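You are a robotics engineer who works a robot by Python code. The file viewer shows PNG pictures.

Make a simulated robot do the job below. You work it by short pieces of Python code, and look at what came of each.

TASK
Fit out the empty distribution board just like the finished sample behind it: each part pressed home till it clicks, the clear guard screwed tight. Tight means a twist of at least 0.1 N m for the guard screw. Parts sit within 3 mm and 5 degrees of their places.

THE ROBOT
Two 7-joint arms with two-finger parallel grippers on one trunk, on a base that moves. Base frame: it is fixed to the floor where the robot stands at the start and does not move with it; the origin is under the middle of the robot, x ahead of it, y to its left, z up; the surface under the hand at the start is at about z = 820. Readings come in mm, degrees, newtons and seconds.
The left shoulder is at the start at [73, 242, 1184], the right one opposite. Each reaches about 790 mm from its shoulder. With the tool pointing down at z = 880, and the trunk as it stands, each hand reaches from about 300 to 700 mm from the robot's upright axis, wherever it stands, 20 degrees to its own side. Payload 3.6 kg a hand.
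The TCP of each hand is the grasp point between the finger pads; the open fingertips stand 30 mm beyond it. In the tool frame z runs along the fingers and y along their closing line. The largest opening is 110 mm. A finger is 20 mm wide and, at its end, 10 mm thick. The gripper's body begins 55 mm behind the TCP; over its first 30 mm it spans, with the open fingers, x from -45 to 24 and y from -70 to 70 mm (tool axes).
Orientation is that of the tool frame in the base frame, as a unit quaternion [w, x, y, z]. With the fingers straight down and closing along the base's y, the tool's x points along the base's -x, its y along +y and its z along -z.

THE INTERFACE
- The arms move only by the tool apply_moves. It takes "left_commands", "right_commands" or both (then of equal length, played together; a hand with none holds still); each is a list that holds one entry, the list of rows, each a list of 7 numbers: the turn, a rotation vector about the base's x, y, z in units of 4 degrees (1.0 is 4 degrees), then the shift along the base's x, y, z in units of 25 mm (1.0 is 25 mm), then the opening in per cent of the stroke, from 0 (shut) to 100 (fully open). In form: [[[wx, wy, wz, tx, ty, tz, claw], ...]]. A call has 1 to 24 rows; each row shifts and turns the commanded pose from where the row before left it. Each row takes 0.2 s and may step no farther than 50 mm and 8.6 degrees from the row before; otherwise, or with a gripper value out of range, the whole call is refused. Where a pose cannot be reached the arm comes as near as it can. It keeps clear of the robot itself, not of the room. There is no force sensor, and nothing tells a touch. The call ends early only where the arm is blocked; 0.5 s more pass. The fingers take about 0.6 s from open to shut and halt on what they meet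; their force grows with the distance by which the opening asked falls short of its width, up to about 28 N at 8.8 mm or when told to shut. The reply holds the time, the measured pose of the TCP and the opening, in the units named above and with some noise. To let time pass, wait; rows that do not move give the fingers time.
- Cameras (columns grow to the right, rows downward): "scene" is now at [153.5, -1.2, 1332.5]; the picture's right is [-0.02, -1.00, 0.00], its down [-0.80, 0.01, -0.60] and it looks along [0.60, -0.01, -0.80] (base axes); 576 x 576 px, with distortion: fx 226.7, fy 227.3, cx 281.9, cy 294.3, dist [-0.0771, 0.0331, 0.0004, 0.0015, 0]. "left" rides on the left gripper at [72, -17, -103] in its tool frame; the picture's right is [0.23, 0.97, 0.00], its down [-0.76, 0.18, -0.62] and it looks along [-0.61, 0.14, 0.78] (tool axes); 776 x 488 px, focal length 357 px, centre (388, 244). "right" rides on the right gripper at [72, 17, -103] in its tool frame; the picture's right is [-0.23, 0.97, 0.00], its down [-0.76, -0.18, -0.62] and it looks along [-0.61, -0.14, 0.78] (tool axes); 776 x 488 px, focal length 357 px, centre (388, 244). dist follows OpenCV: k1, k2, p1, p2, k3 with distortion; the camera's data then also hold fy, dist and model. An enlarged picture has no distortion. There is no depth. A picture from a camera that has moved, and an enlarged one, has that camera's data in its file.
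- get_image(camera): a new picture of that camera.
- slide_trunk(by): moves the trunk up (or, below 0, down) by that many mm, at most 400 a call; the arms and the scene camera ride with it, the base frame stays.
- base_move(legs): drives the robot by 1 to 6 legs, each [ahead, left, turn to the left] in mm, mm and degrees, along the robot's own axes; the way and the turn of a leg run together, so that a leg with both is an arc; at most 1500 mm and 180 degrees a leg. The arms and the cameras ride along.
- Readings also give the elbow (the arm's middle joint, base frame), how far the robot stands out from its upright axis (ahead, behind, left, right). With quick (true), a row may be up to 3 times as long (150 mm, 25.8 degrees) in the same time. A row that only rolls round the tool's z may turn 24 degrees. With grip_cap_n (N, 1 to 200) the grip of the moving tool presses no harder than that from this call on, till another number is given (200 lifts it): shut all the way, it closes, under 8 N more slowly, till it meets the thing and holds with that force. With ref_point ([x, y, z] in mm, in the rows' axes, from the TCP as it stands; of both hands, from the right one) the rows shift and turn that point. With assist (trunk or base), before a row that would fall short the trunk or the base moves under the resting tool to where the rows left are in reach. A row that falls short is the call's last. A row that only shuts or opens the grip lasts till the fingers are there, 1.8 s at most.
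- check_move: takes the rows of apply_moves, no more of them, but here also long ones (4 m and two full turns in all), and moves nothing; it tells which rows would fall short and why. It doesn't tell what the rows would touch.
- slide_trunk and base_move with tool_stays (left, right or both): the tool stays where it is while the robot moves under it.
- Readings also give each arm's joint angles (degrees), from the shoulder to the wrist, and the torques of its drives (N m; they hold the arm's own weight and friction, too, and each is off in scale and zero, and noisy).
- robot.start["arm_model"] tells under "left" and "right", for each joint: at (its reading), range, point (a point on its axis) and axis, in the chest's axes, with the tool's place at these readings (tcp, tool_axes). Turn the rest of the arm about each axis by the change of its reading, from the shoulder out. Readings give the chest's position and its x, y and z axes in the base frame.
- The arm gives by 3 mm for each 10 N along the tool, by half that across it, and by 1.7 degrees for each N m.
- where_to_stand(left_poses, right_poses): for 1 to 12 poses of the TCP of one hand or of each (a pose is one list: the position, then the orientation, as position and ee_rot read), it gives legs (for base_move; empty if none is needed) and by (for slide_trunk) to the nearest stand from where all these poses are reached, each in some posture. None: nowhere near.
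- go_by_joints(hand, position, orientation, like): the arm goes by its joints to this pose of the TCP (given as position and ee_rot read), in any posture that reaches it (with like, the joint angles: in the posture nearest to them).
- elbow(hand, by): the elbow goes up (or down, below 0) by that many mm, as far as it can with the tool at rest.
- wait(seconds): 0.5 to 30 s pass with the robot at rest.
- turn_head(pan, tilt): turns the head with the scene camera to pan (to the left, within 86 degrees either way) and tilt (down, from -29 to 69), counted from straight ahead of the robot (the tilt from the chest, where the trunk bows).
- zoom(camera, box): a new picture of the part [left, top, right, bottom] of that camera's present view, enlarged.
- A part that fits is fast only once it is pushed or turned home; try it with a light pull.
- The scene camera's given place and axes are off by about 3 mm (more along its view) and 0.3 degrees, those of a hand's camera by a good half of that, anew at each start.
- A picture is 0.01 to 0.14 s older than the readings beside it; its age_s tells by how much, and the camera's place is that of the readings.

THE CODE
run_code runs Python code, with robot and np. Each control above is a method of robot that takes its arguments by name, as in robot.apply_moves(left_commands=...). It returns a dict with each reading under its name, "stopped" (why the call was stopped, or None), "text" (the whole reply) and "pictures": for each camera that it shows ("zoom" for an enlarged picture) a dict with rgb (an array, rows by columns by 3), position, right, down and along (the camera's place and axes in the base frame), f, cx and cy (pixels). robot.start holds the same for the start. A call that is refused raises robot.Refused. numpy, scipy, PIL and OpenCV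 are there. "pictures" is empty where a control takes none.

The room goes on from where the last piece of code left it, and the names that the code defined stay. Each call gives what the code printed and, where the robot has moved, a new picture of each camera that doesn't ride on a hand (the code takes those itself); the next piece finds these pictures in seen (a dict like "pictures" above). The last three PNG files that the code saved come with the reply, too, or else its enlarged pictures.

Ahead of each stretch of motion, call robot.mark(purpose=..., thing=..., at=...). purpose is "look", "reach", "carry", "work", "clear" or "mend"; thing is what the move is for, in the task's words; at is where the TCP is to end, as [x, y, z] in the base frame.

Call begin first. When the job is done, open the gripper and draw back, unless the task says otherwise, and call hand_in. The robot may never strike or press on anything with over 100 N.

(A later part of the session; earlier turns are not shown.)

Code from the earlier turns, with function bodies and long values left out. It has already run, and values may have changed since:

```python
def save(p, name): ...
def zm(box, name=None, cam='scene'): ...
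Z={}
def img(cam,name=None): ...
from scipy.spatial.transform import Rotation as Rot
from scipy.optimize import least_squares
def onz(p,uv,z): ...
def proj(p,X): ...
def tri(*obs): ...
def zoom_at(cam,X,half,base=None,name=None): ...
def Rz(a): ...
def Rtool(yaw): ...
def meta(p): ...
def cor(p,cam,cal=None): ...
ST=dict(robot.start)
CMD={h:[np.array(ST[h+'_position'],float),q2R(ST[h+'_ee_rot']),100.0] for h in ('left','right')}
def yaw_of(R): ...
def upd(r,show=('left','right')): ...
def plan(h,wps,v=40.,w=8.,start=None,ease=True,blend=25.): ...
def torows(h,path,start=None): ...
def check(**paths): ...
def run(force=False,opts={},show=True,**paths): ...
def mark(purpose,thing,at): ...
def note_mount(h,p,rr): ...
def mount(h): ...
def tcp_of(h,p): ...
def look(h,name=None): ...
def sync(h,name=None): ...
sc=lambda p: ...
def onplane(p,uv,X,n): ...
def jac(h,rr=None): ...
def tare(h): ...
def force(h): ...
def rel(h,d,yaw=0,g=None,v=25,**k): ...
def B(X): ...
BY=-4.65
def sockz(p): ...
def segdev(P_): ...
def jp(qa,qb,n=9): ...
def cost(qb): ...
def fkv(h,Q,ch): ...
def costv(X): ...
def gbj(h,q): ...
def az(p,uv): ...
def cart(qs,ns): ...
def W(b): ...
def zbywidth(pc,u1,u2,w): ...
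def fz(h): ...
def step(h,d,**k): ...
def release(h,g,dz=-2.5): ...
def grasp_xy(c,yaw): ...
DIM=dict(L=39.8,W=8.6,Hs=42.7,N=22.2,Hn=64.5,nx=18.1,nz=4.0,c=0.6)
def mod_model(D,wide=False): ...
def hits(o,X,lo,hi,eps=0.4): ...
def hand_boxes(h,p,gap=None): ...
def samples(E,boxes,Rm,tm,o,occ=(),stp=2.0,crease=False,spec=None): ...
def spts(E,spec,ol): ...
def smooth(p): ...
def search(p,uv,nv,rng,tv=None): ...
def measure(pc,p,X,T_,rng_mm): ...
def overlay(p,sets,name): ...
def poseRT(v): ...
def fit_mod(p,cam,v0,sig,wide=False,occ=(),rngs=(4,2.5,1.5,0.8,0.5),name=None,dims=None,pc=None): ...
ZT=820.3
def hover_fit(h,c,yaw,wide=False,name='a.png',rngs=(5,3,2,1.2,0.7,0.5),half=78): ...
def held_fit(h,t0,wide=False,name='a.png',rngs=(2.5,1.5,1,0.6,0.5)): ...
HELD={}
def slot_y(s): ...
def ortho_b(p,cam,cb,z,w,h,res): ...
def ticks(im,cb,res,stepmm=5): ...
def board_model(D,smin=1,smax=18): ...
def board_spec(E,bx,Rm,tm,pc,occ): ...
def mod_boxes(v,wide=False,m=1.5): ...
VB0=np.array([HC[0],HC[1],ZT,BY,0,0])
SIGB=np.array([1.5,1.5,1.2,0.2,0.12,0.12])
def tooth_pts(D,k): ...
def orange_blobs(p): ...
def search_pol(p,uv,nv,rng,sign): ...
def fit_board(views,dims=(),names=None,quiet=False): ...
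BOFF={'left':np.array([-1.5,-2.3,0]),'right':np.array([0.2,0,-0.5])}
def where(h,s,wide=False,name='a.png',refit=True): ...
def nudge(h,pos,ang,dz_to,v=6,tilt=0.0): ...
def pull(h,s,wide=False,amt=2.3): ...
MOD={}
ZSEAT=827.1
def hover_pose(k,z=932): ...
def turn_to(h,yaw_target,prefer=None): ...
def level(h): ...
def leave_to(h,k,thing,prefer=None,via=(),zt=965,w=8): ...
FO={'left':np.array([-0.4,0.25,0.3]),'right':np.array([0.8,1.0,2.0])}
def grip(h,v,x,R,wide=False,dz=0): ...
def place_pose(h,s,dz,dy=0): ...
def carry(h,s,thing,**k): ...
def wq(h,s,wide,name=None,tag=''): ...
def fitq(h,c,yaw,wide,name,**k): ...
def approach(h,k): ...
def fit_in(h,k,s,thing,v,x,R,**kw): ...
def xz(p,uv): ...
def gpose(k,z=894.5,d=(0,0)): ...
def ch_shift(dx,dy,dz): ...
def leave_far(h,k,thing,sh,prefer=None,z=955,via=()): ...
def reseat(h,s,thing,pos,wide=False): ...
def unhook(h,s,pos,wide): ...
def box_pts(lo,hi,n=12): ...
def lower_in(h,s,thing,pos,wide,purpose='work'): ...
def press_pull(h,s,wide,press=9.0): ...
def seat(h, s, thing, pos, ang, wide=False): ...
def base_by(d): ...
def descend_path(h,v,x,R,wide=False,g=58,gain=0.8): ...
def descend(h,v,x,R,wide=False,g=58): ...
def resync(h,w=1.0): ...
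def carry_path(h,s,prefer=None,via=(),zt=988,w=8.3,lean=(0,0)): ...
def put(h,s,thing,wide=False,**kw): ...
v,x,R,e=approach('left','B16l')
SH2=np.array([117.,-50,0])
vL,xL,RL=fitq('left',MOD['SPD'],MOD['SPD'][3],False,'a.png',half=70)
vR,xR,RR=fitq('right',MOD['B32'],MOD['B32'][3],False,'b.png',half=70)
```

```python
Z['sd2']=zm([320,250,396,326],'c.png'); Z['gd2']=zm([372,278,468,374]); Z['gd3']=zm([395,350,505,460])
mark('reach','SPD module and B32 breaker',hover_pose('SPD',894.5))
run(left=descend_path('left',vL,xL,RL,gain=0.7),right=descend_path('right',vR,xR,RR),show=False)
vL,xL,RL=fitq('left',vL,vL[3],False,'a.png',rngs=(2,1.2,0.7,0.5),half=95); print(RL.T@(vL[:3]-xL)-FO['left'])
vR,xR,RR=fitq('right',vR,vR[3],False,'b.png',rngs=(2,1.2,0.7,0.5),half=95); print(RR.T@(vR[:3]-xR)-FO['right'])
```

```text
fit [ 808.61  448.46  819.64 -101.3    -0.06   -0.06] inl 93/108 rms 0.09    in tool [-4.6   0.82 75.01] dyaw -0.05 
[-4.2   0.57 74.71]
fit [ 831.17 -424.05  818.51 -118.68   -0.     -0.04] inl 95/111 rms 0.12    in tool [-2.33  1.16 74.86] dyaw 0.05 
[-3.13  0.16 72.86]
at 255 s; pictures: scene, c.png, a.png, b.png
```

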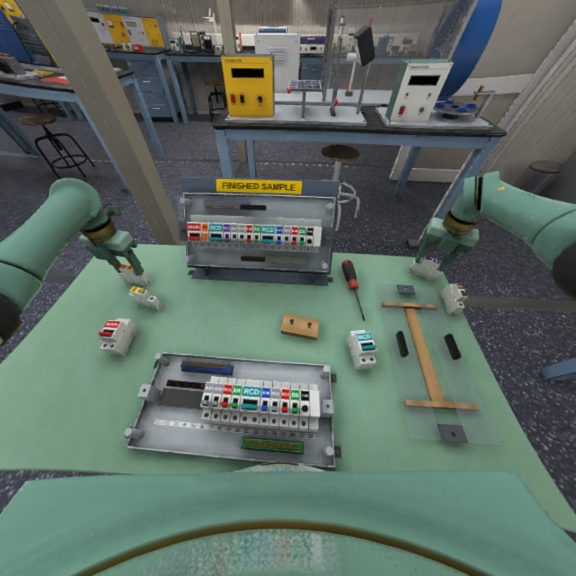

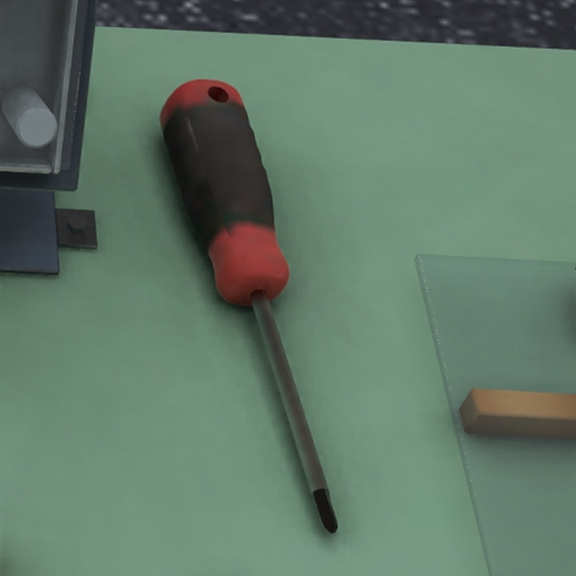

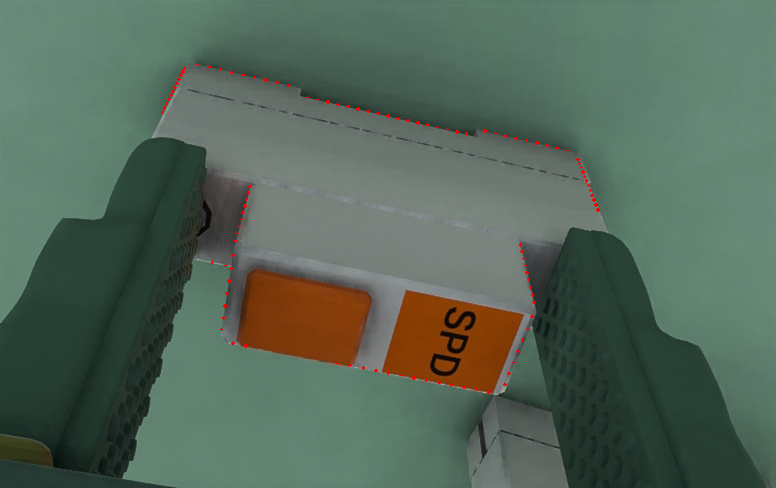

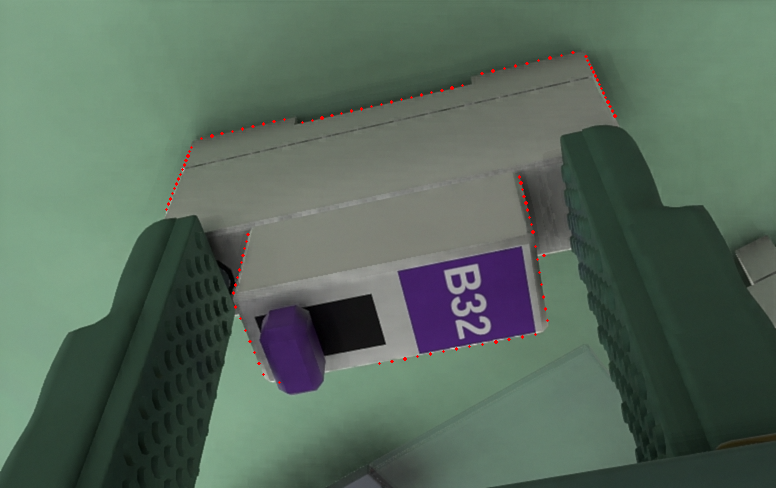

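```python
run(right=[(CMD['right'][0]+[0,0,1.3],CMD['right'][1],CMD['right'][2])],show=False)
run(left=plan('left',[(None,None,0)]),right=plan('right',[(None,None,0)]),show=False)
for h,(v_,x_,R_),dz in (('left',(vL,xL,RL),0),('right',(vR,xR,RR),1.3)):
    t=R_.T@(v_[:3]-x_); t[1]=FO[h][1]; t[2]+=dz; print(ST[h+'_finger_gap']); assert 42<ST[h+'_finger_gap']<46; HELD[h]=held_fit(h,t,False,None)
mark('carry','SPD module and B32 breaker',place_pose('right',6,0)[0])
run(left=plan('left',[(CMD['left'][0]+[0,0,25],None,None),(CMD['left'][0]+[-5,0,92],None,None)],blend=10),right=plan('right',[(CMD['right'][0]+[0,0,25],None,None),(CMD['right'][0]+[-8,0,92],None,None)],blend=10))
base_by([-113,52,0])
resync('left',0.8); resync('right',0.8); p=img('left','a.png'); p=img('right','b.png'); HR6=p
```

```text
44.4
fit [807.55 450.12 820.16 258.53   0.25  -0.59] inl 76/82 rms 0.07 
  held: in tool [-4.98  0.21 74.71] rot [ 0.38 -0.6   0.2 ]
44.4
fit [ 831.26 -422.31  821.13  241.19    0.     -0.49] inl 83/89 rms 0.10 
  held: in tool [-2.61  0.93 76.74] rot [-0.13 -0.57 -0.03]
left t 257.8 [810.6 446.3 988.1] err [ 3.71 -1.44  1.26] yaw 168.86 roterr [ 0.03 -0.13  0.2 ] gap 44.4 
   q [  78.   41.  -46.   58.  110. -134. -136.] tau [16.9   2.4   4.24  3.02 -0.14 -0.01  0.03]
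right t 257.8 [ 823.8 -426.5  988.4] err [-0.98 -3.49 -0.97] yaw 151.18 roterr [-0.45 -0.04 -0.05] gap 44.4 
   q [ 102.   43. -100.   47. -115.  104.   -1.] tau [18.7  -0.49  5.47 -0.51  0.01 -0.01 -0.17]
base moved [-115.5   52.5    0. ] in 1.5 s [102.1, 74.7, 0.2] None
resync left [2.37 1.56 1.75] 0.14
resync right [ 1.18 -1.02  0.82] 0.12
at 259 s; pictures: scene, a.png, b.png
```

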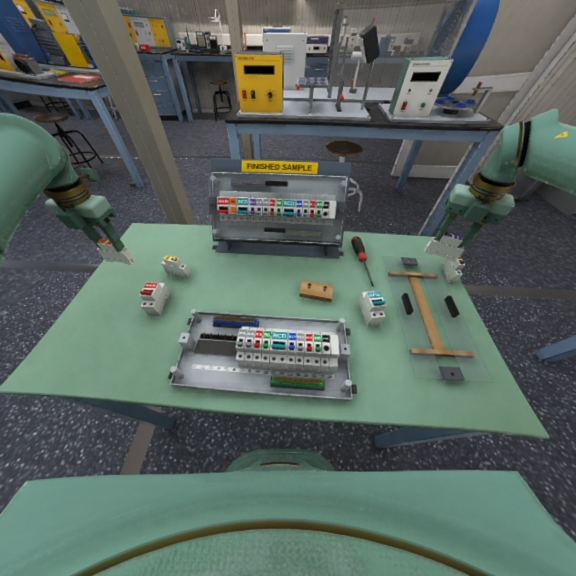

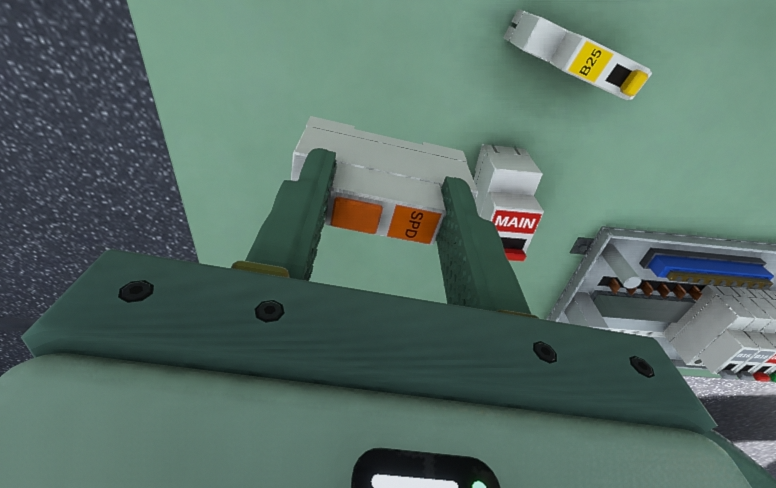

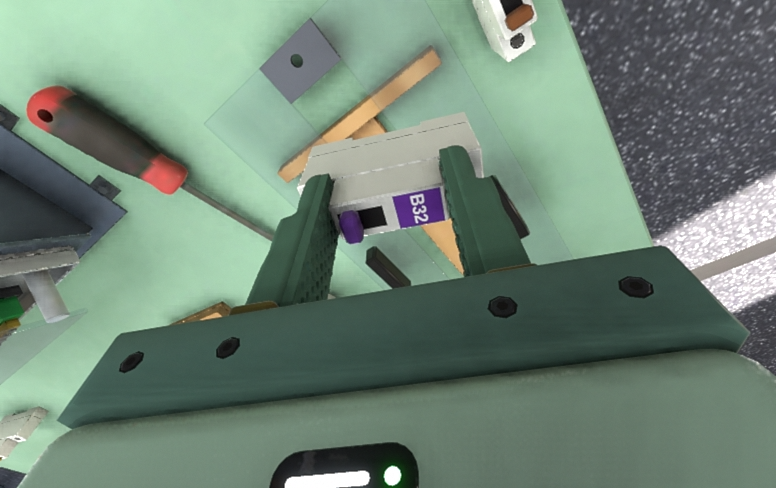

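```python
Z['sd3']=zm([10,60,300,242],None,'right'); Z['gd4']=zm([190,0,450,163],None,'right')
ok,pos,ang=put('right',6,'B32 breaker',prefer=1,via=[(590,-120,990)])
```

```text
right t 263.3 [478.9 176.4 924.9] err [ 1.33 -1.2   0.06] yaw -94.62 roterr [ 0.47 -0.34  0.03] gap 44.4 
   q [  98.   -6. -102.   91. -119.   92.  -16.] tau [15.32  0.65  7.95  0.72 -0.09 -0.11 -0.1 ]
hover   [ 1.89  2.51 20.9 ] [ 0.19 -0.53  0.18] | mod 81/88 lines 110/110 rms 0.02 teeth [3, 4, 5] rms 0.16 | F [0. 0. 0.]
above   [ 1.34 -0.03 11.71] [ 0.2  -0.31  0.28] | mod 79/86 lines 104/104 rms 0.02 teeth [3, 4, 5] rms 0.16 | F [0. 0. 0.]
on rail [ 0.41 -0.02  0.5 ] [ 0.13 -0.46  0.22] | mod 79/85 lines 90/90 rms 0.02 teeth [3, 4, 5] rms 0.15 | F [-0.77  0.91 -6.29]
pressed [ 0.08  0.12 -0.22] [ 0.16 -0.1  -0.1 ] | mod 78/86 lines 91/91 rms 0.03 teeth [3, 4, 5] rms 0.16 | F [  0.79   2.32 -22.94]
pulled  [ 0.04  0.16 -0.16] [ 0.16 -0.06 -0.14] | mod 78/86 lines 91/91 rms 0.02 teeth [3, 4, 5] rms 0.15 | F [-0.84 -1.81  7.75]
HOLDS
at 268 s; pictures: scene, a.png
```

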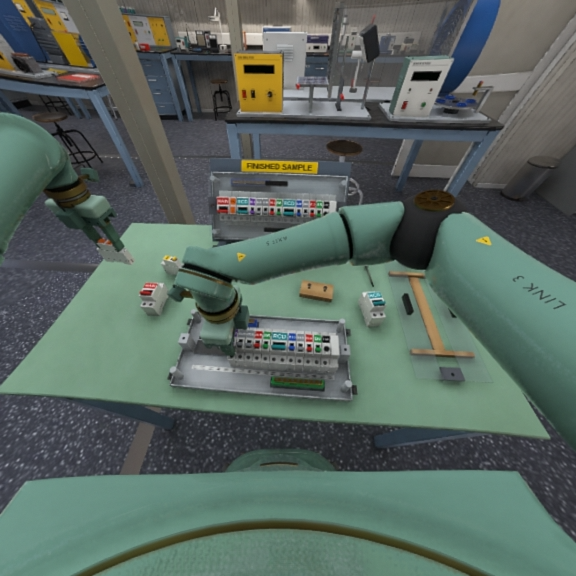

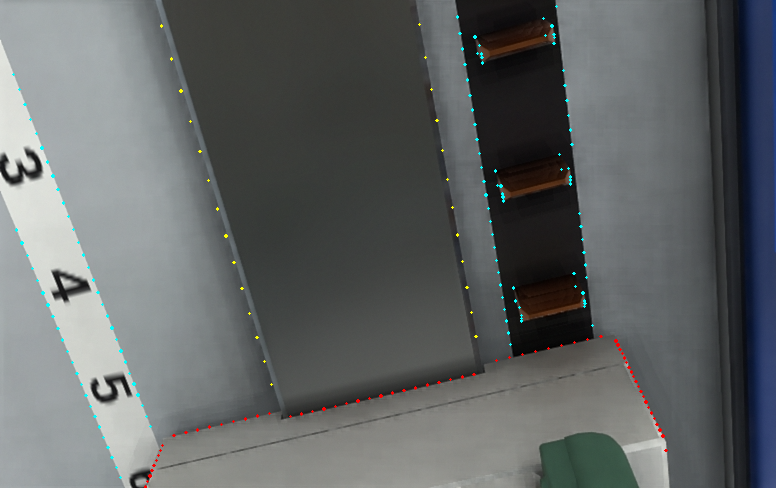

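```python
BOFF['right']=np.array([-0.8,0,0])
mark('clear','B32 breaker',W([0,slot_y(6),950]))
release('right',58,dz=-2.7)
run(right=leave_to('right','RCDr','RCD',zt=958))
v,x,R=fitq('right',MOD['RCDr'],MOD['RCDr'][3],True,'a.png',half=88); HR7=img('right','c.png')
descend('right',v,x,R,True)
v,x,R=fitq('right',v,v[3],True,'b.png',rngs=(2,1.2,0.7,0.5),half=100); print(R.T@(v[:3]-x)-FO['right'])
```

```text
right t 271.5 [ 581.8 -166.   930.6] err [ 0.12  0.1  -1.4 ] yaw -84.65 roterr [ 0.58 -0.22  0.04] gap 59.5 
   q [ 106.   48. -112.  105. -114.   86.  -64.] tau [14.39  0.64  7.6   0.57 -0.11 -0.2  -0.07]
fit [ 581.54 -165.81  818.26    5.19   -0.02   -0.04] inl 147/170 rms 0.09    in tool [ -0.93  -1.74 111.26] dyaw -0.09 
fit [ 581.19 -166.56  819.      5.26    0.07   -0.02] inl 128/147 rms 0.08    in tool [ 2.18  1.53 76.11] dyaw -0.10 
[ 1.38  0.53 74.11]
at 273 s; pictures: scene, a.png, c.png, b.png
```

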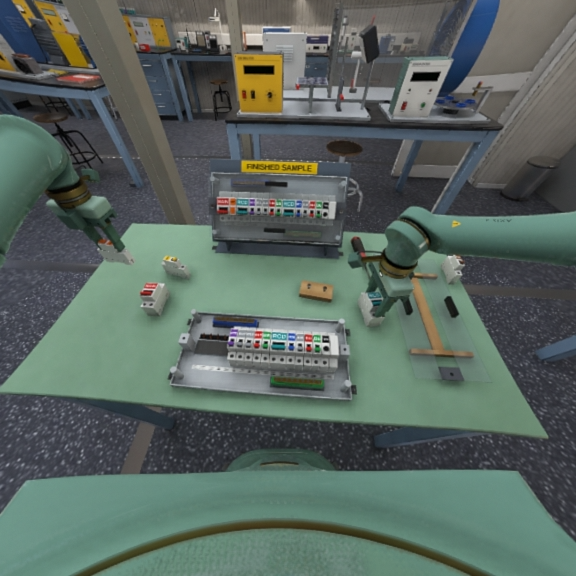

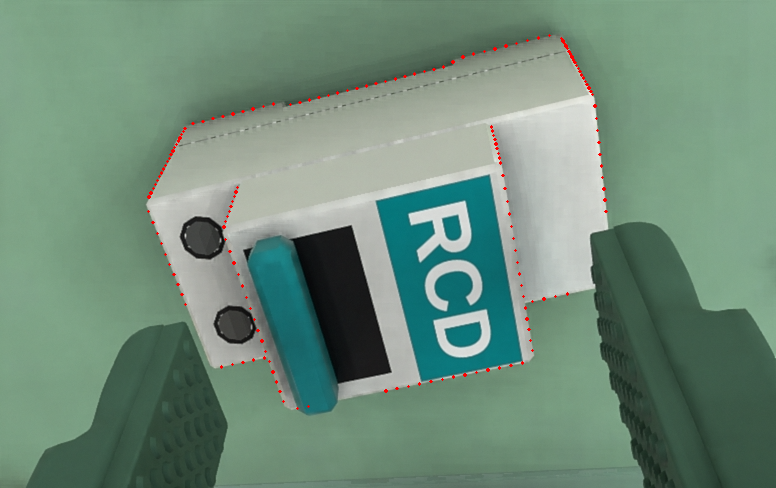

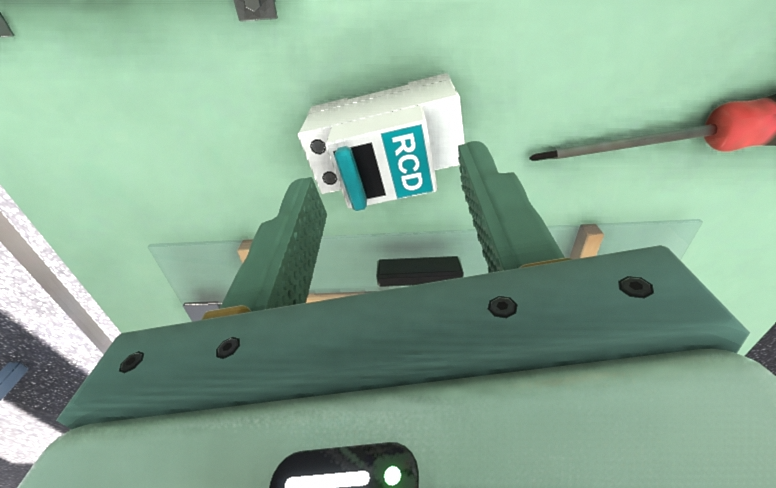

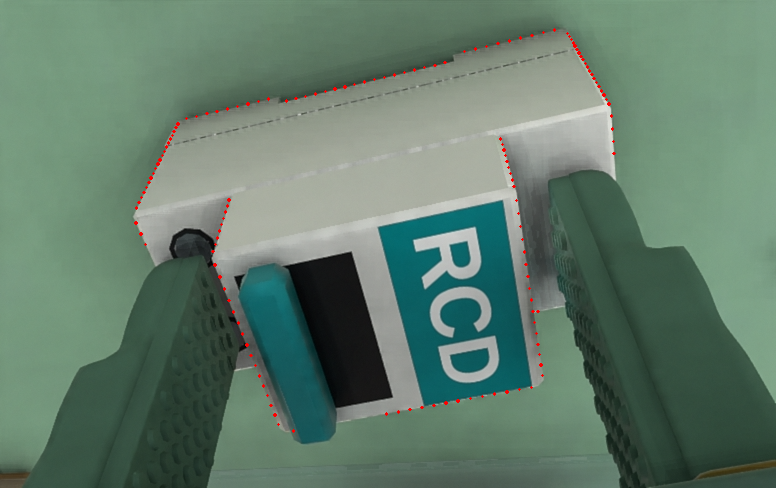

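```python
b=look('right'); Z['sdtip']=zoom_at('right',onz(cor(meta(HR7),'right'),(545,156),825),36,b,'c.png'); Z['sd4']=zm([540,110,776,258],'b.png','right')
ok,pos,ang=fit_in('right','RCDr',4.5,'RCD',v,x,R)
```

```text
gap 44.4
fit [ 581.3  -165.41  819.39    5.28    0.14   -0.11] inl 110/125 rms 0.06 
  held: in tool [ 1.95  0.79 76.55] rot [0.16 0.08 0.16]
right t 277.3 [478.4 199.4 921.9] err [-0.12 -0.56 -2.75] yaw -94.46 roterr [ 0.39 -0.26  0.19] gap 44.4 
   q [  98.  -10. -103.   85. -117.   92.  -17.] tau [14.46  1.15  7.95  0.01  0.01 -0.21 -0.15]
hover   [ 0.93  2.89 20.48] [ 0.15 -0.05  0.42] | mod 113/126 lines 80/80 rms 0.02 teeth [2, 3] rms 0.16 | F [0. 0. 0.]
above   [ 0.81  0.14 11.5 ] [0.09 0.04 0.59] | mod 110/126 lines 74/74 rms 0.02 teeth [2, 3] rms 0.20 | F [0. 0. 0.]
on rail [0.3  0.14 0.66] [0.09 0.01 0.45] | mod 110/126 lines 66/66 rms 0.02 teeth [2, 3] rms 0.17 | F [-1.33  0.71 -3.57]
pressed [-0.03  0.17 -0.28] [ 0.08  0.14 -0.03] | mod 117/126 lines 66/66 rms 0.02 teeth [2, 3] rms 0.17 | F [ -2.47  -0.55 -23.62]
pulled  [-0.03  0.19 -0.28] [ 0.08  0.15 -0.06] | mod 113/126 lines 66/66 rms 0.03 teeth [2, 3] rms 0.17 | F [-2.31 -4.68 10.64]
HOLDS
at 282 s; pictures: scene, c.png, b.png, a.png
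```

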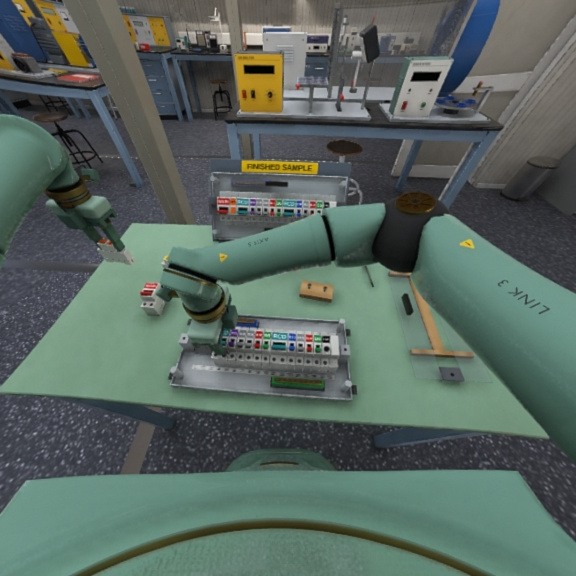

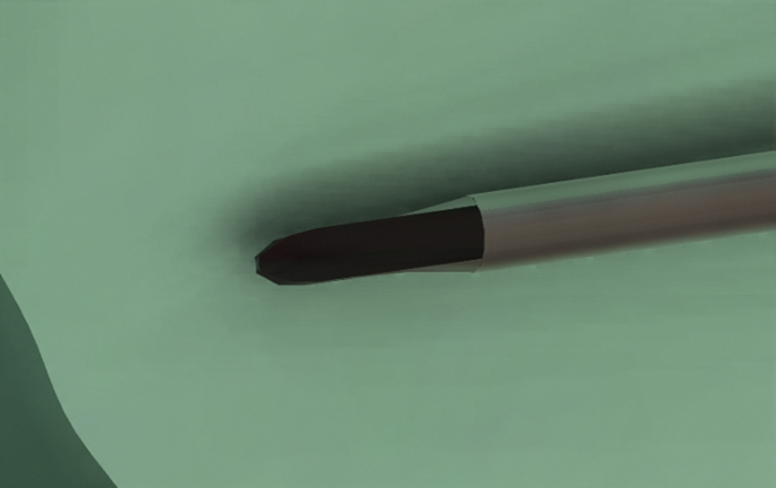

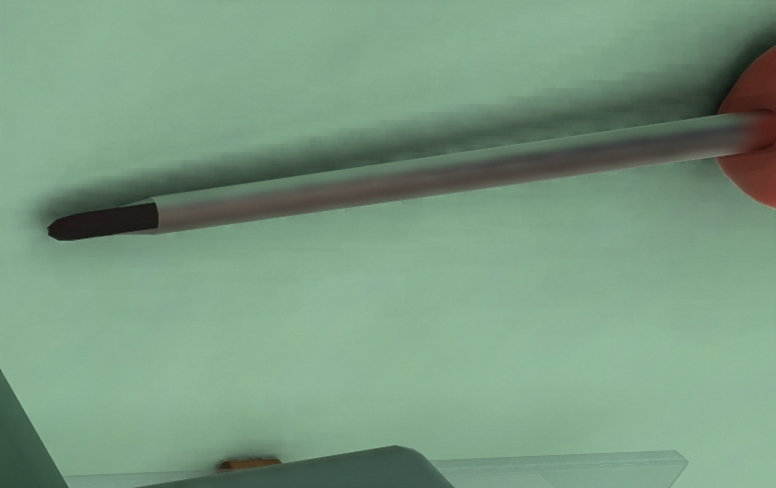

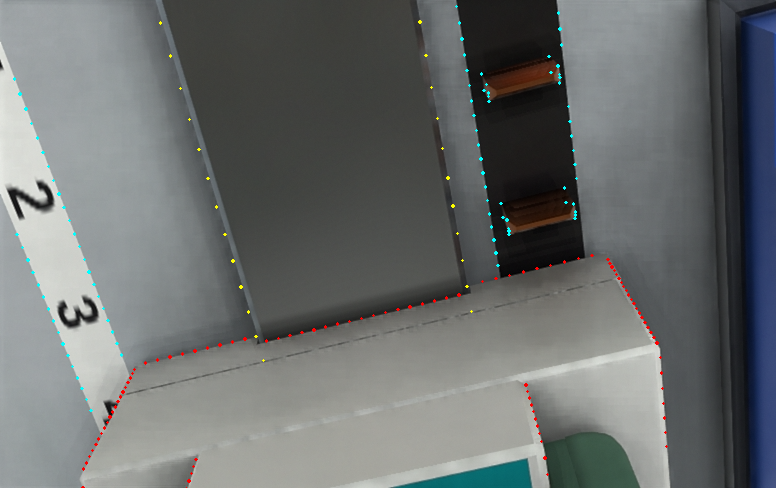

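```python
save(Z['gd2'],'a.png'); save(Z['gd3'],'b.png'); save(Z['ghand'],'c.png')
```

```text
at 282 s; pictures: a.png, b.png, c.png
```

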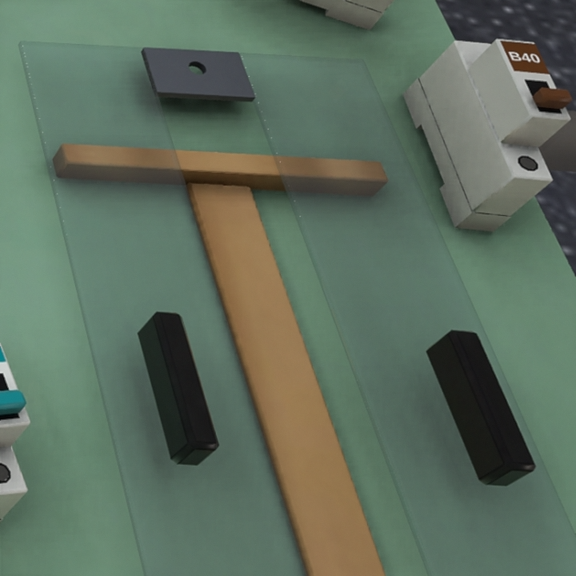

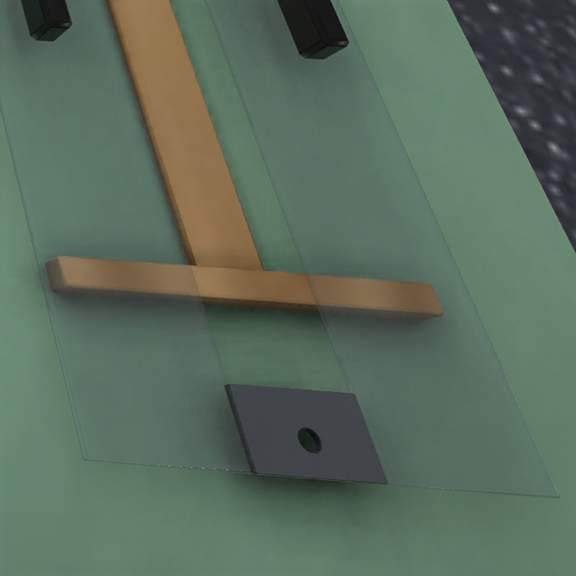

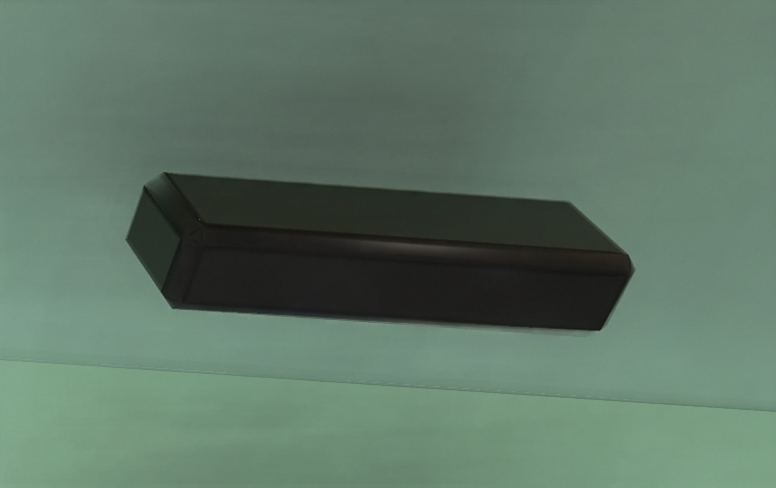

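```python
save(Z['gfar'],'a.png'); save(Z['gd4'],'b.png'); save(Z['sd3'],'c.png')
```

```text
at 282 s; pictures: a.png, b.png, c.png
```

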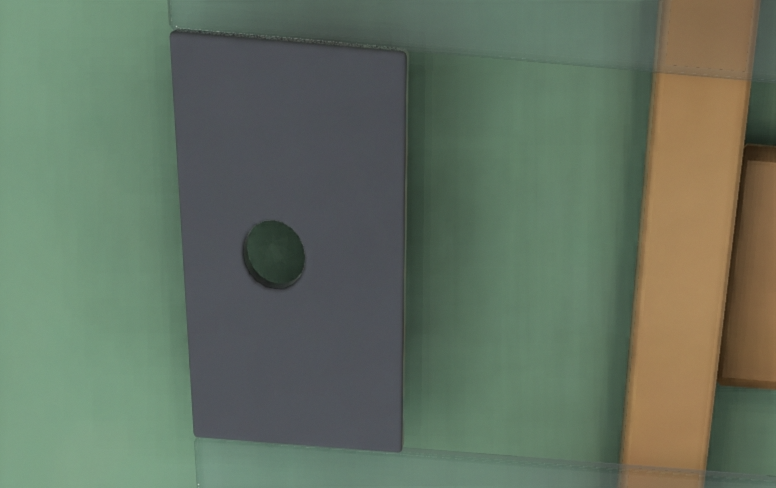

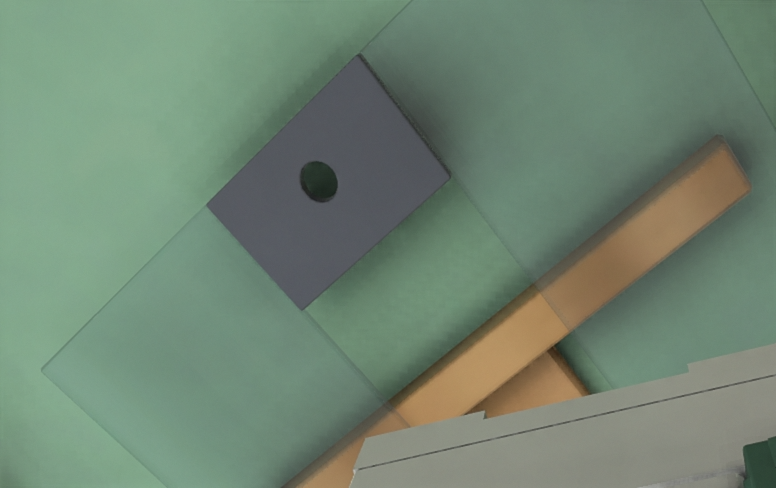

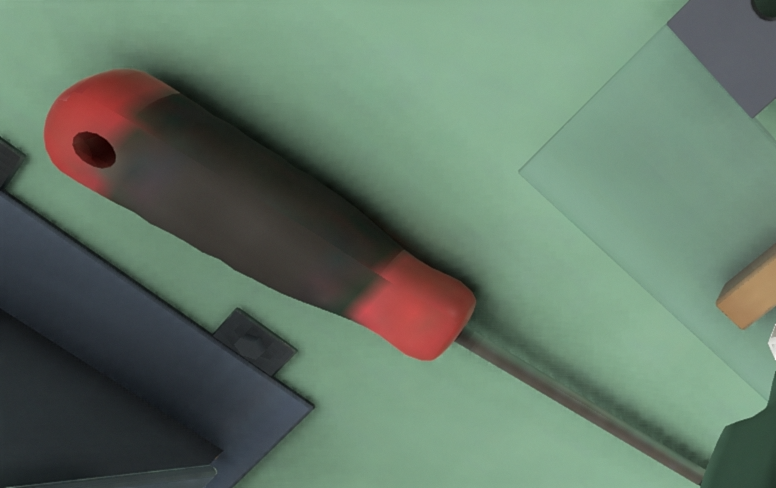

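```python
rc=lambda p: cor(p,'right')
print('far hole',*tri((sc(Z['gd2']),(197.5,68)),(sc(Z['p4']),(205,291)),(rc(Z['gfar']),(273.5,255)),(rc(Z['gd4']),(319,182))))
print('near hole',*tri((sc(Z['gd3']),(310,440)),(sc(Z['blue']),(311.5,67)),(rc(Z['g1']),(267,221)),(rc(Z['R2']),(308.5,239))))
ZG=837.0
hf=onz(sc(Z['gd2']),(197.5,68),ZG); hn=onz(sc(Z['gd3']),(310,440),ZG); GC=(hf+hn)/2; GY=np.degrees(np.arctan2(*(hf-hn)[[1,0]])); print(hf,hn,GC,GY,np.linalg.norm(hf-hn))
G=lambda X: Rz(-GY)@(X-GC)
for nm,p_,uvs in [('tab gfar',rc(Z['gfar']),[(170,34),(409,52),(402,451),(194,436),(273.5,255),(243,255),(306,255)]),('tab gd4',rc(Z['gd4']),[(358,55),(450,179),(303,310),(207,206),(319,182),(41,370)]),('tab gd3',sc(Z['gd3']),[(229,384),(355,393),(387,483),(255,472),(84,459),(559,495)])]:
    print(nm,[G(onz(p_,uv,ZG))[:2].round(1).tolist() for uv in uvs])
print('handle L base',[G(onz(sc(Z['gd2']),uv,ZG)).round(1).tolist() for uv in [(138,333),(170,457),(178,464),(198,465)]])
for z_ in (851,853,855):
    print(z_,'top L',[G(onz(sc(Z['gd2']),uv,z_)).round(1).tolist() for uv in [(158,312),(178,314),(218,445),(194,447)]],'hand',[G(onz(rc(Z['ghand']),uv,z_)).round(1).tolist() for uv in [(172,308),(601,330),(204,228),(628,254)]])
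print('handle R base',[G(onz(sc(Z['gd2']),uv,ZG)).round(1).tolist() for uv in [(427,351),(477,478),(486,485),(508,486)]], 'L hand',[G(onz(rc(Z['ghand']),uv,ZG)).round(1).tolist() for uv in [(164,173),(569,201),(126,239)]])
```

```text
far hole [ 766.39 -341.11  835.86] [0.62 0.65 1.87 1.18]
near hole [ 408.08 -310.91  836.76] [0.5  0.22 1.   0.69]
[ 766.17 -340.19  837.  ] [ 408.46 -311.13  837.  ] [ 587.32 -325.66  837.  ] -4.644371953893856 358.88156875547736
tab gfar [[189.4, -24.6], [160.3, -24.8], [160.7, 22.1], [189.5, 22.2], [177.7, -1.2], [181.7, -1.0], [173.5, -1.6]]
tab gd4 [[192.3, -25.6], [163.9, -25.1], [164.0, 20.9], [192.3, 21.2], [180.7, -2.0], [192.6, 81.9]]
tab gd3 [[-162.9, 23.7], [-162.6, -23.4], [-191.2, -22.8], [-191.1, 24.3], [-191.4, 86.1], [-190.6, -83.9]]
handle L base [[29.1, 64.4, 0.0], [-26.0, 64.7, 0.0], [-28.8, 62.3, 0.0], [-28.6, 54.4, 0.0]]
851 top L [[31.9, 61.1, 14.0], [31.6, 52.9, 14.0], [-25.9, 52.1, 14.0], [-27.4, 61.7, 14.0]] hand [[23.8, 66.8, 14.0], [-34.8, 65.8, 14.0], [23.5, 55.2, 14.0], [-33.1, 54.7, 14.0]]
853 top L [[30.8, 62.2, 16.0], [30.4, 54.1, 16.0], [-26.8, 53.2, 16.0], [-28.3, 62.8, 16.0]] hand [[24.8, 65.8, 16.0], [-33.3, 64.8, 16.0], [24.5, 54.3, 16.0], [-31.6, 53.8, 16.0]]
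855 top L [[29.6, 63.3, 18.0], [29.3, 55.2, 18.0], [-27.7, 54.4, 18.0], [-29.2, 63.9, 18.0]] hand [[25.8, 64.8, 18.0], [-31.8, 63.8, 18.0], [25.5, 53.4, 18.0], [-30.2, 52.9, 18.0]]
handle R base [[29.2, -55.9, 0.0], [-26.3, -55.0, 0.0], [-29.0, -57.4, 0.0], [-28.8, -66.0, 0.0]] L hand [[24.6, 54.0, 0.0], [-31.7, 53.9, 0.0], [26.7, 63.8, 0.0]]
at 282 s; pictures: none, as the robot has not moved
```

```python
HG_=GC+Rz(GY)@np.array([0,59.5,0])
mark('clear','RCD',W([0,slot_y(4.5),950]))
release('right',58,dz=-3.3)
mark('reach','clear guard',HG_*[1,1,0]+[0,0,869])
c=CMD['right'][0]
run(right=plan('right',[(c*[1,1,0]+[0,0,952],None,None),(np.array([560,-140,958.]),('z',66),44),(HG_*[1,1,0]+[0,0,945],Rtool(GY),36),(HG_*[1,1,0]+[0,0,915],None,None)],blend=14))
p=look('right','b.png'); HR8=p
ok,pos,ang=put('left',3,'SPD module',prefer=1)
```

```text
right t 286.1 [ 592.6 -269.   914. ] err [ 0.47 -2.65 -1.  ] yaw -4.82 roterr [ 0.37  0.67 -0.17] gap 36.2 
   q [ 113.   56. -125.   98. -106.   79. -160.] tau [14.43 -1.04  7.    0.14 -0.06 -0.09 -0.07]
left t 289.6 [484.3 230.6 925.3] err [ 3.15 -0.82  2.49] yaw -94.78 roterr [ 0.34  0.31 -0.13] gap 44.4 
   q [  81.   43.  -84.  125.  113. -113.   23.] tau [12.54  1.76  6.28  1.28  0.08 -0.1   0.02]
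hover   [ 2.11  2.66 22.78] [-0.34  0.65 -0.14] | mod 68/82 lines 82/82 rms 0.02 teeth [1, 2] rms 0.21 | F [0. 0. 0.]
above   [ 0.88 -0.15 10.29] [0.04 0.15 0.3 ] | mod 64/81 lines 81/81 rms 0.02 teeth [1, 2] rms 0.22 | F [0. 0. 0.]
on rail [ 0.15 -0.24  0.77] [0.15 0.18 0.02] | mod 74/82 lines 75/75 rms 0.02 teeth [1, 2] rms 0.19 | F [-0.15 -0.5  -5.7 ]
pressed [-0.16  0.15  0.04] [0.08 0.31 0.17] | mod 75/82 lines 74/74 rms 0.02 teeth [1, 2] rms 0.18 | F [  3.4   -4.39 -22.79]
pulled  [-0.17  0.15  0.06] [0.07 0.38 0.18] | mod 73/82 lines 74/74 rms 0.02 teeth [1, 2] rms 0.18 | F [ 1.   -1.45  8.02]
HOLDS
at 294 s; pictures: scene, b.png, a.png
```

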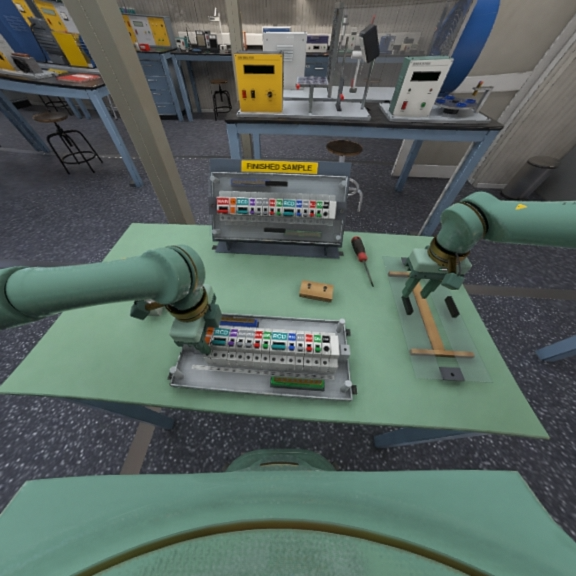

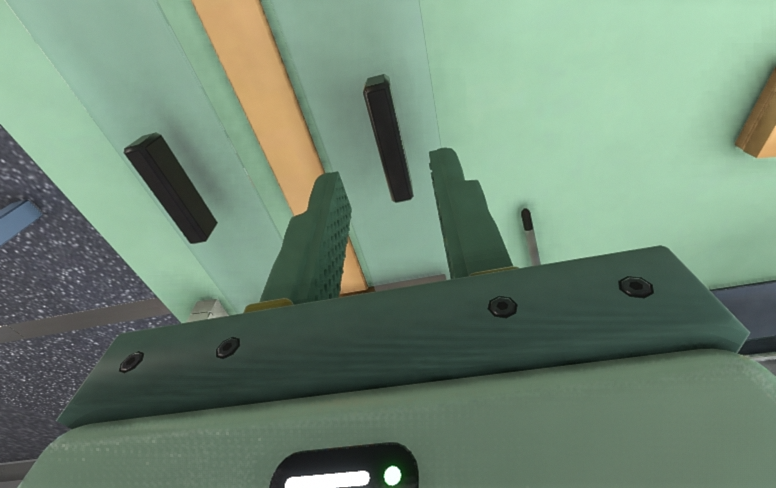

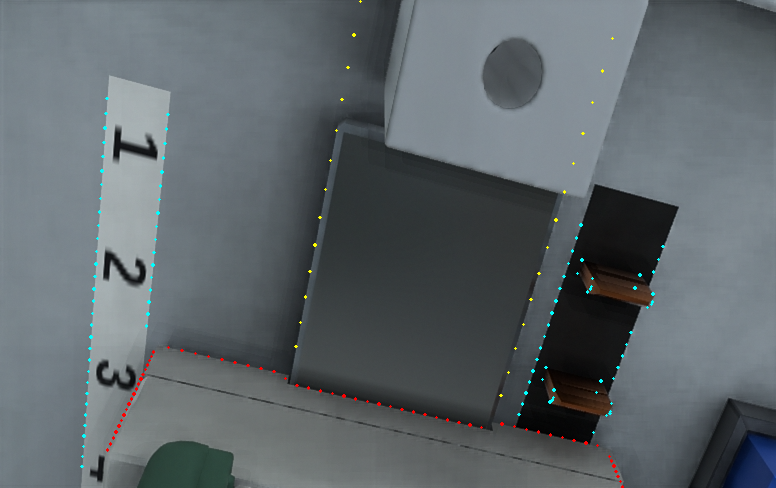

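```python
t,Rr=HELD['left']; b=look('left'); x,R=tcp_of('left',b); vh=np.r_[x+R@t,Rot.from_matrix(R@Rr).as_euler('ZYX',degrees=True)]
zb=zm([258,0,518,164],None,'left'); ((Rb,tb),),_,_=fit_board([(zb,'left',mod_boxes(vh)+hand_boxes('left',zb))]); pc=cor(meta(zb),'left')
def onb(pc,uv,z,Rb,tb): return Rb.T@(onplane(pc,uv,tb+Rb[:,2]*z,Rb[:,2])-tb)
for uv,z_ in [((109,75),3.2),((171,91),3.2),((595,184),3.7),((679,206),3.7),((512.5,73.5),50.1),((388,146),50.1),((587,197),50.1),((412,0),50.1),((648,2),50.1),((483,73),50.1),((543,73),50.1),((729,399),10.2)]: print(uv,onb(pc,uv,z_,Rb,tb))
p=img('left','a.png')
mark('clear','SPD module',W([0,slot_y(3),950]))
release('left',58,dz=-2.8)
run(left=leave_to('left','MAIN','MAIN switch',zt=955))
v,x,R=fitq('left',MOD['MAIN'],MOD['MAIN'][3],True,'b.png',half=88)
descend('left',v,x,R,True)
v,x,R=fitq('left',v,v[3],True,'c.png',rngs=(2,1.2,0.7,0.5),half=100); print(R.T@(v[:3]-x)-FO['left'])
```

```text
board [-2.36 -0.97 -2.17 -0.03 -0.01  0.  ] lines 74/74 rms 0.02 teeth [1, 2] rms 0.18
(109, 75) [-51.46 162.06   3.2 ]
(171, 91) [-42.38 162.15   3.2 ]
(595, 184) [ 23.11 165.07   3.7 ]
(679, 206) [ 37.08 165.19   3.7 ]
(512.5, 73.5) [  0.09 180.07  50.1 ]
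(388, 146) [-11.49 170.04  50.1 ]
(587, 197) [ 12.3  170.31  50.1 ]
(412, 0) [-12.24 183.95  50.1 ]
(648, 2) [ 12.06 189.61  50.1 ]
(483, 73) [ -3.06 179.36  50.1 ]
(543, 73) [  3.33 180.9   50.1 ]
(729, 399) [ 55.31 140.15  10.2 ]
left t 298.2 [617.1 407.  932.5] err [-0.41 -1.72  0.5 ] yaw -93.56 roterr [0.33 0.15 0.01] gap 59.5 
   q [  79.   54.  -74.   92.  115. -111.  -21.] tau [13.7   3.06  6.01  1.29 -0.17  0.05  0.03]
fit [615.8  406.7  819.23  -3.93  -0.08   0.01] inl 155/174 rms 0.08    in tool [ -0.85  -0.2  112.87] dyaw -0.26 
fit [616.34 407.45 819.95  -3.84  -0.07  -0.01] inl 137/148 rms 0.10    in tool [-1.79 -2.18 75.09] dyaw -0.22 
[-1.39 -2.43 74.79]
at 299 s; pictures: scene, a.png, b.png, c.png
```

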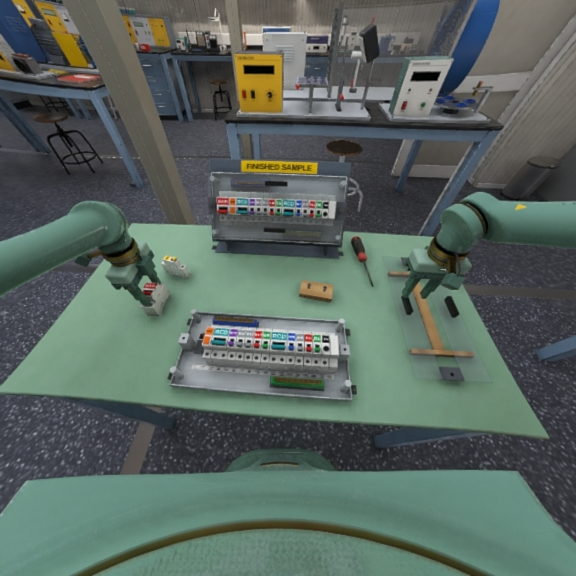

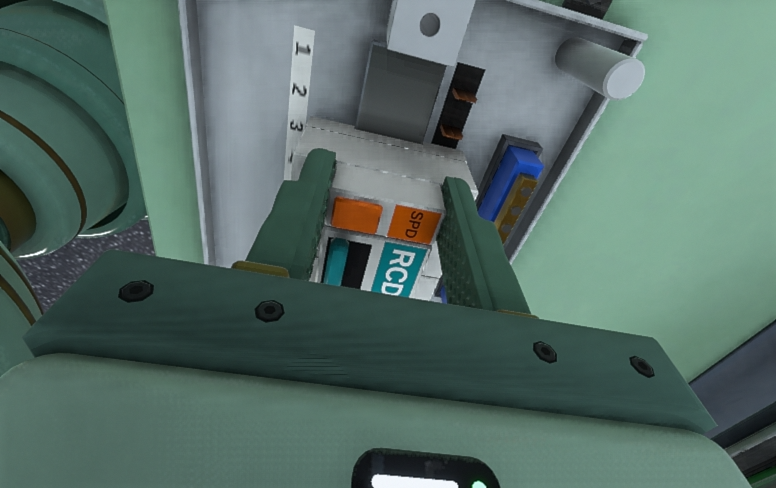

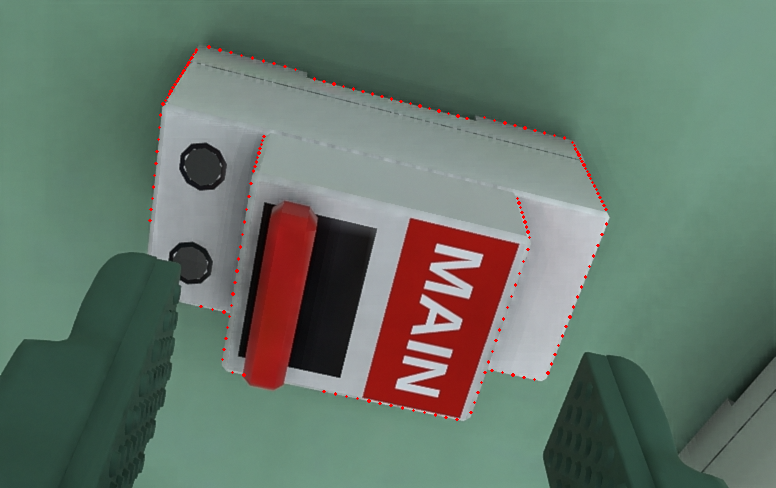

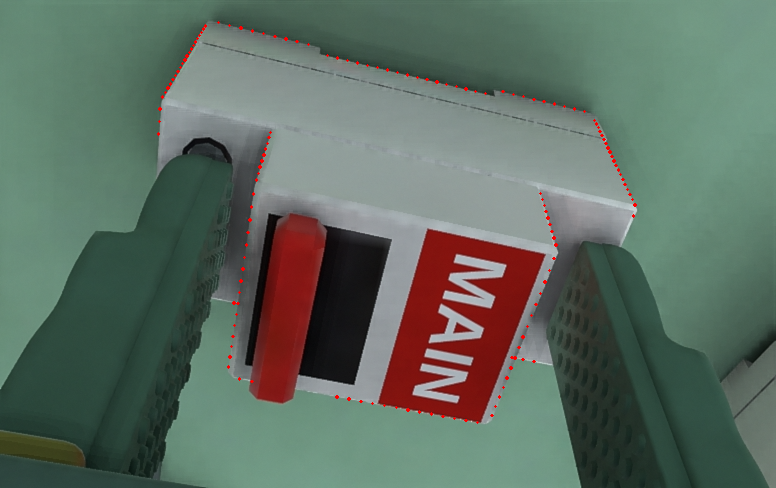

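```python
def end_pts():
    X=[];T_=[]
    def line(a,b,n):
        a,b=np.array(a,float),np.array(b,float)
        for s in np.linspace(0,1,n): X.append(a+(b-a)*s); T_.append((b-a)/np.linalg.norm(b-a))
    line([-51.47,120,3.2],[-51.47,160,3.2],16); line([-42.45,145,3.2],[-42.45,160,3.2],8); line([-50.5,162.1,3.2],[-43.5,162.1,3.2],8)
    line([-11.9,172,50.1],[-11.9,188,50.1],6); line([12.1,172,50.1],[12.1,188,50.1],6); line([24,165.1,3.7],[36,165.1,3.7],8)
    for a in np.arange(0,360,22.5):
        c_,s_=np.cos(np.radians(a)),np.sin(np.radians(a)); X.append(np.array([0.1+3.25*c_,180.07+3.25*s_,50.1])); T_.append(np.array([-s_,c_,0]))
    return np.array(X),np.array(T_)
def fit_end(p,h,occ):
    pc=cor(meta(p),h); Xb,Tb=end_pts(); piv=np.array([0,165,20.]); v=VB0+np.r_[BOFF[h],0,0,0]; v0=v.copy()
    def RT(v): Rm,tm=poseRT(v); return Rm,tm+(Rz(BY)-Rm)@piv
    for rng in (3,2,1.2,0.6):
        Rm,tm=RT(v); X=Xb@Rm.T+tm; o=pc['position']; vis=np.ones(len(X),bool)
        for Ro,to,lo,hi in occ: vis&=~hits(Ro.T@(o-to),(X-to)@Ro,lo,hi,0)
        m,nv,ok,ppm=measure(pc,p,X,Tb@Rm.T,rng); ok&=vis
        def res(x):
            Rm,tm=RT(x); e=((proj(pc,Xb@Rm.T+tm)-m)*nv).sum(1)[ok]/ppm; s_=max(rng/4,0.12)
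            return np.r_[np.sign(e)*np.sqrt(np.log1p((e/s_)**2))*s_/0.15,(x-v0)/SIGB]
        v=least_squares(res,v).x
    Rm,tm=RT(v); uv=proj(pc,Xb@Rm.T+tm); e=((uv-m)*nv).sum(1)[ok]/ppm
    print('board',v-VB0,'lines %d/%d rms %.2f'%((abs(e)<0.3).sum(),ok.sum(),np.sqrt(np.mean(e[abs(e)<0.3]**2))),'end refs'); return (Rm,tm),uv[ok]
_where=where
def where(h,s,wide=False,name='a.png',refit=True):
    if s>2: return _where(h,s,wide,name,refit)
    base=look(h); x,R=tcp_of(h,base); t,Rr=HELD[h]; c=x+R@t
    zmod=zoom_at(h,c+[0,0,38],100,base); e=Rot.from_matrix(R@Rr).as_euler('ZYX',degrees=True)
    post=[(Rz(BY),VB0[:3]+BOFF[h],np.array([-14,167,0.]),np.array([14,193,52.]))]
    v=fit_mod(zmod,h,[*c,*e],np.array([0.3,0.3,0.4,0.2,0.2,0.3]),wide,hand_boxes(h,zmod)+post,(1.0,0.7,0.5),None)
    Rm,tm=poseRT(v); zb=zm([258,20,518,184],None,h)
    (Rb,tb),uv=fit_end(zb,h,mod_boxes(v,wide,0.8)+hand_boxes(h,zb))
    pos=Rb.T@(tm-tb)-[0,slot_y(s),ZSEAT-ZT]; ang=Rot.from_matrix(Rb.T@Rm).as_euler('ZYX',degrees=True)
    pcb=cor(meta(zb),h); E,bx=mod_model(DIM,wide); X=spts(E,samples(E,bx,Rm,tm,pcb['position'],hand_boxes(h,zb)+post),Rm.T@(pcb['position']-tm))[0]
    if name: overlay(zb,[(uv,(0,255,255)),(proj(pcb,X@Rm.T+tm),(255,0,0))],name)
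    print('  MODULE',pos,ang); return pos,ang
grip('left',v,x,R,True)
c=CMD['left'][0].copy(); g,Rt=place_pose('left',1.5,21,3.3); g1,_=place_pose('left',1.5,84,7); g2,_=place_pose('left',1.5,55,4.3)
mark('carry','MAIN switch',place_pose('left',1.5,0)[0])
run(left=plan('left',[(c+[0,0,20],None,None),(c*[1,1,0]+[0,0,975],None,None),(g1,Rt,None),(g2,None,None),(g,None,None)],blend=12,v=32))
tare('left'); pos,ang=wq('left',1.5,True,'a.png','hover  ')
```

```text
gap 44.4
fit [617.71 407.1  820.58  -3.71  -0.13  -0.05] inl 108/122 rms 0.07 
  held: in tool [-1.76  0.47 75.78] rot [-0.26 -0.05 -0.12]
left t 303.2 [484.8 253.  923.6] err [ 1.95 -2.45 -0.28] yaw -94.62 roterr [ 0.4  -0.1   0.03] gap 44.4 
   q [  80.   48.  -83.  126.  112. -112.   20.] tau [11.7   1.59  6.27  1.36 -0.08  0.1   0.09]
hover   [ 0.33  0.99 22.76] [ 0.17 -0.44  0.13] | mod 91/107 lines 53/54 rms 0.10 end refs | F [0. 0. 0.]
at 303 s; pictures: scene, a.png
```

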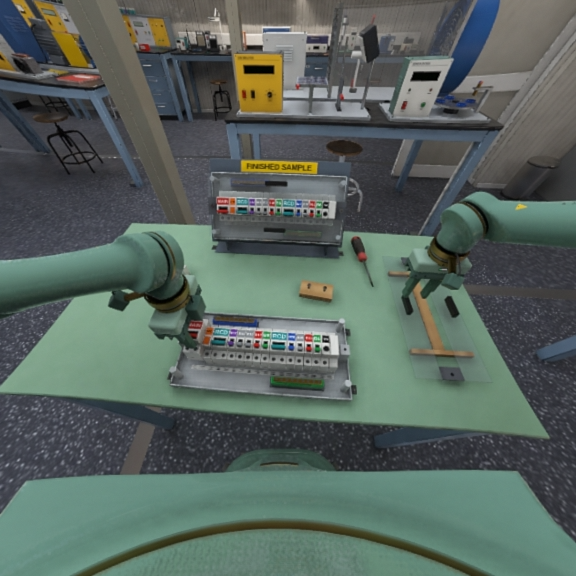

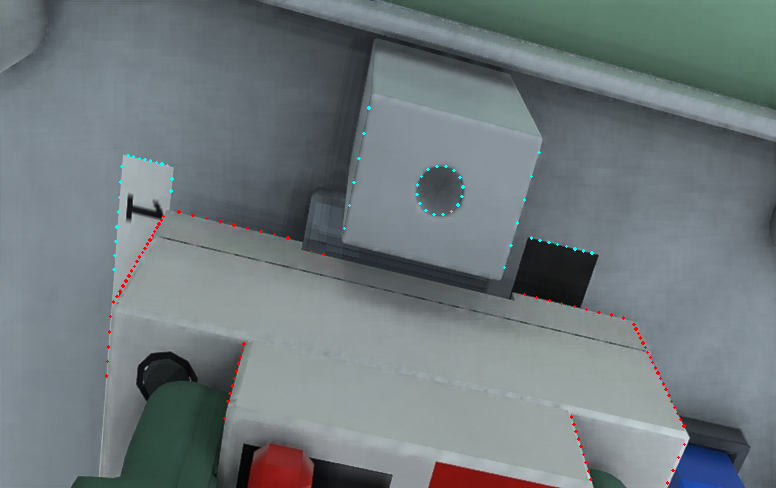

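```python
nudge('left',np.array([0.25,1.3,pos[2]]),ang*[0.7,1,1],11,tilt=0.5); tare('left'); pos,ang=wq('left',1.5,True,None,'above  ')
assert max(abs(pos[0]),abs(pos[1]))<2
ok,pos,ang=lower_in('left',1.5,'MAIN switch',pos*[0.7,0.7,1],True)
```

```text
above   [1.01 0.95 9.77] [0.16 0.27 0.11] | mod 91/105 lines 56/61 rms 0.09 end refs | F [0. 0. 0.]
on rail [0.36 0.16 0.58] [0.13 0.37 0.04] | mod 88/105 lines 57/60 rms 0.10 end refs | F [ 0.8  -0.15 -2.2 ]
pressed [-0.12  0.05 -0.42] [ 0.17 -0.02 -0.05] | mod 92/104 lines 57/59 rms 0.10 end refs | F [  2.64  -2.7  -21.3 ]
pulled  [-0.14  0.06 -0.39] [ 0.17  0.   -0.07] | mod 94/104 lines 57/59 rms 0.10 end refs | F [0.08 1.19 8.58]
HOLDS
at 307 s; pictures: scene, a.png
```

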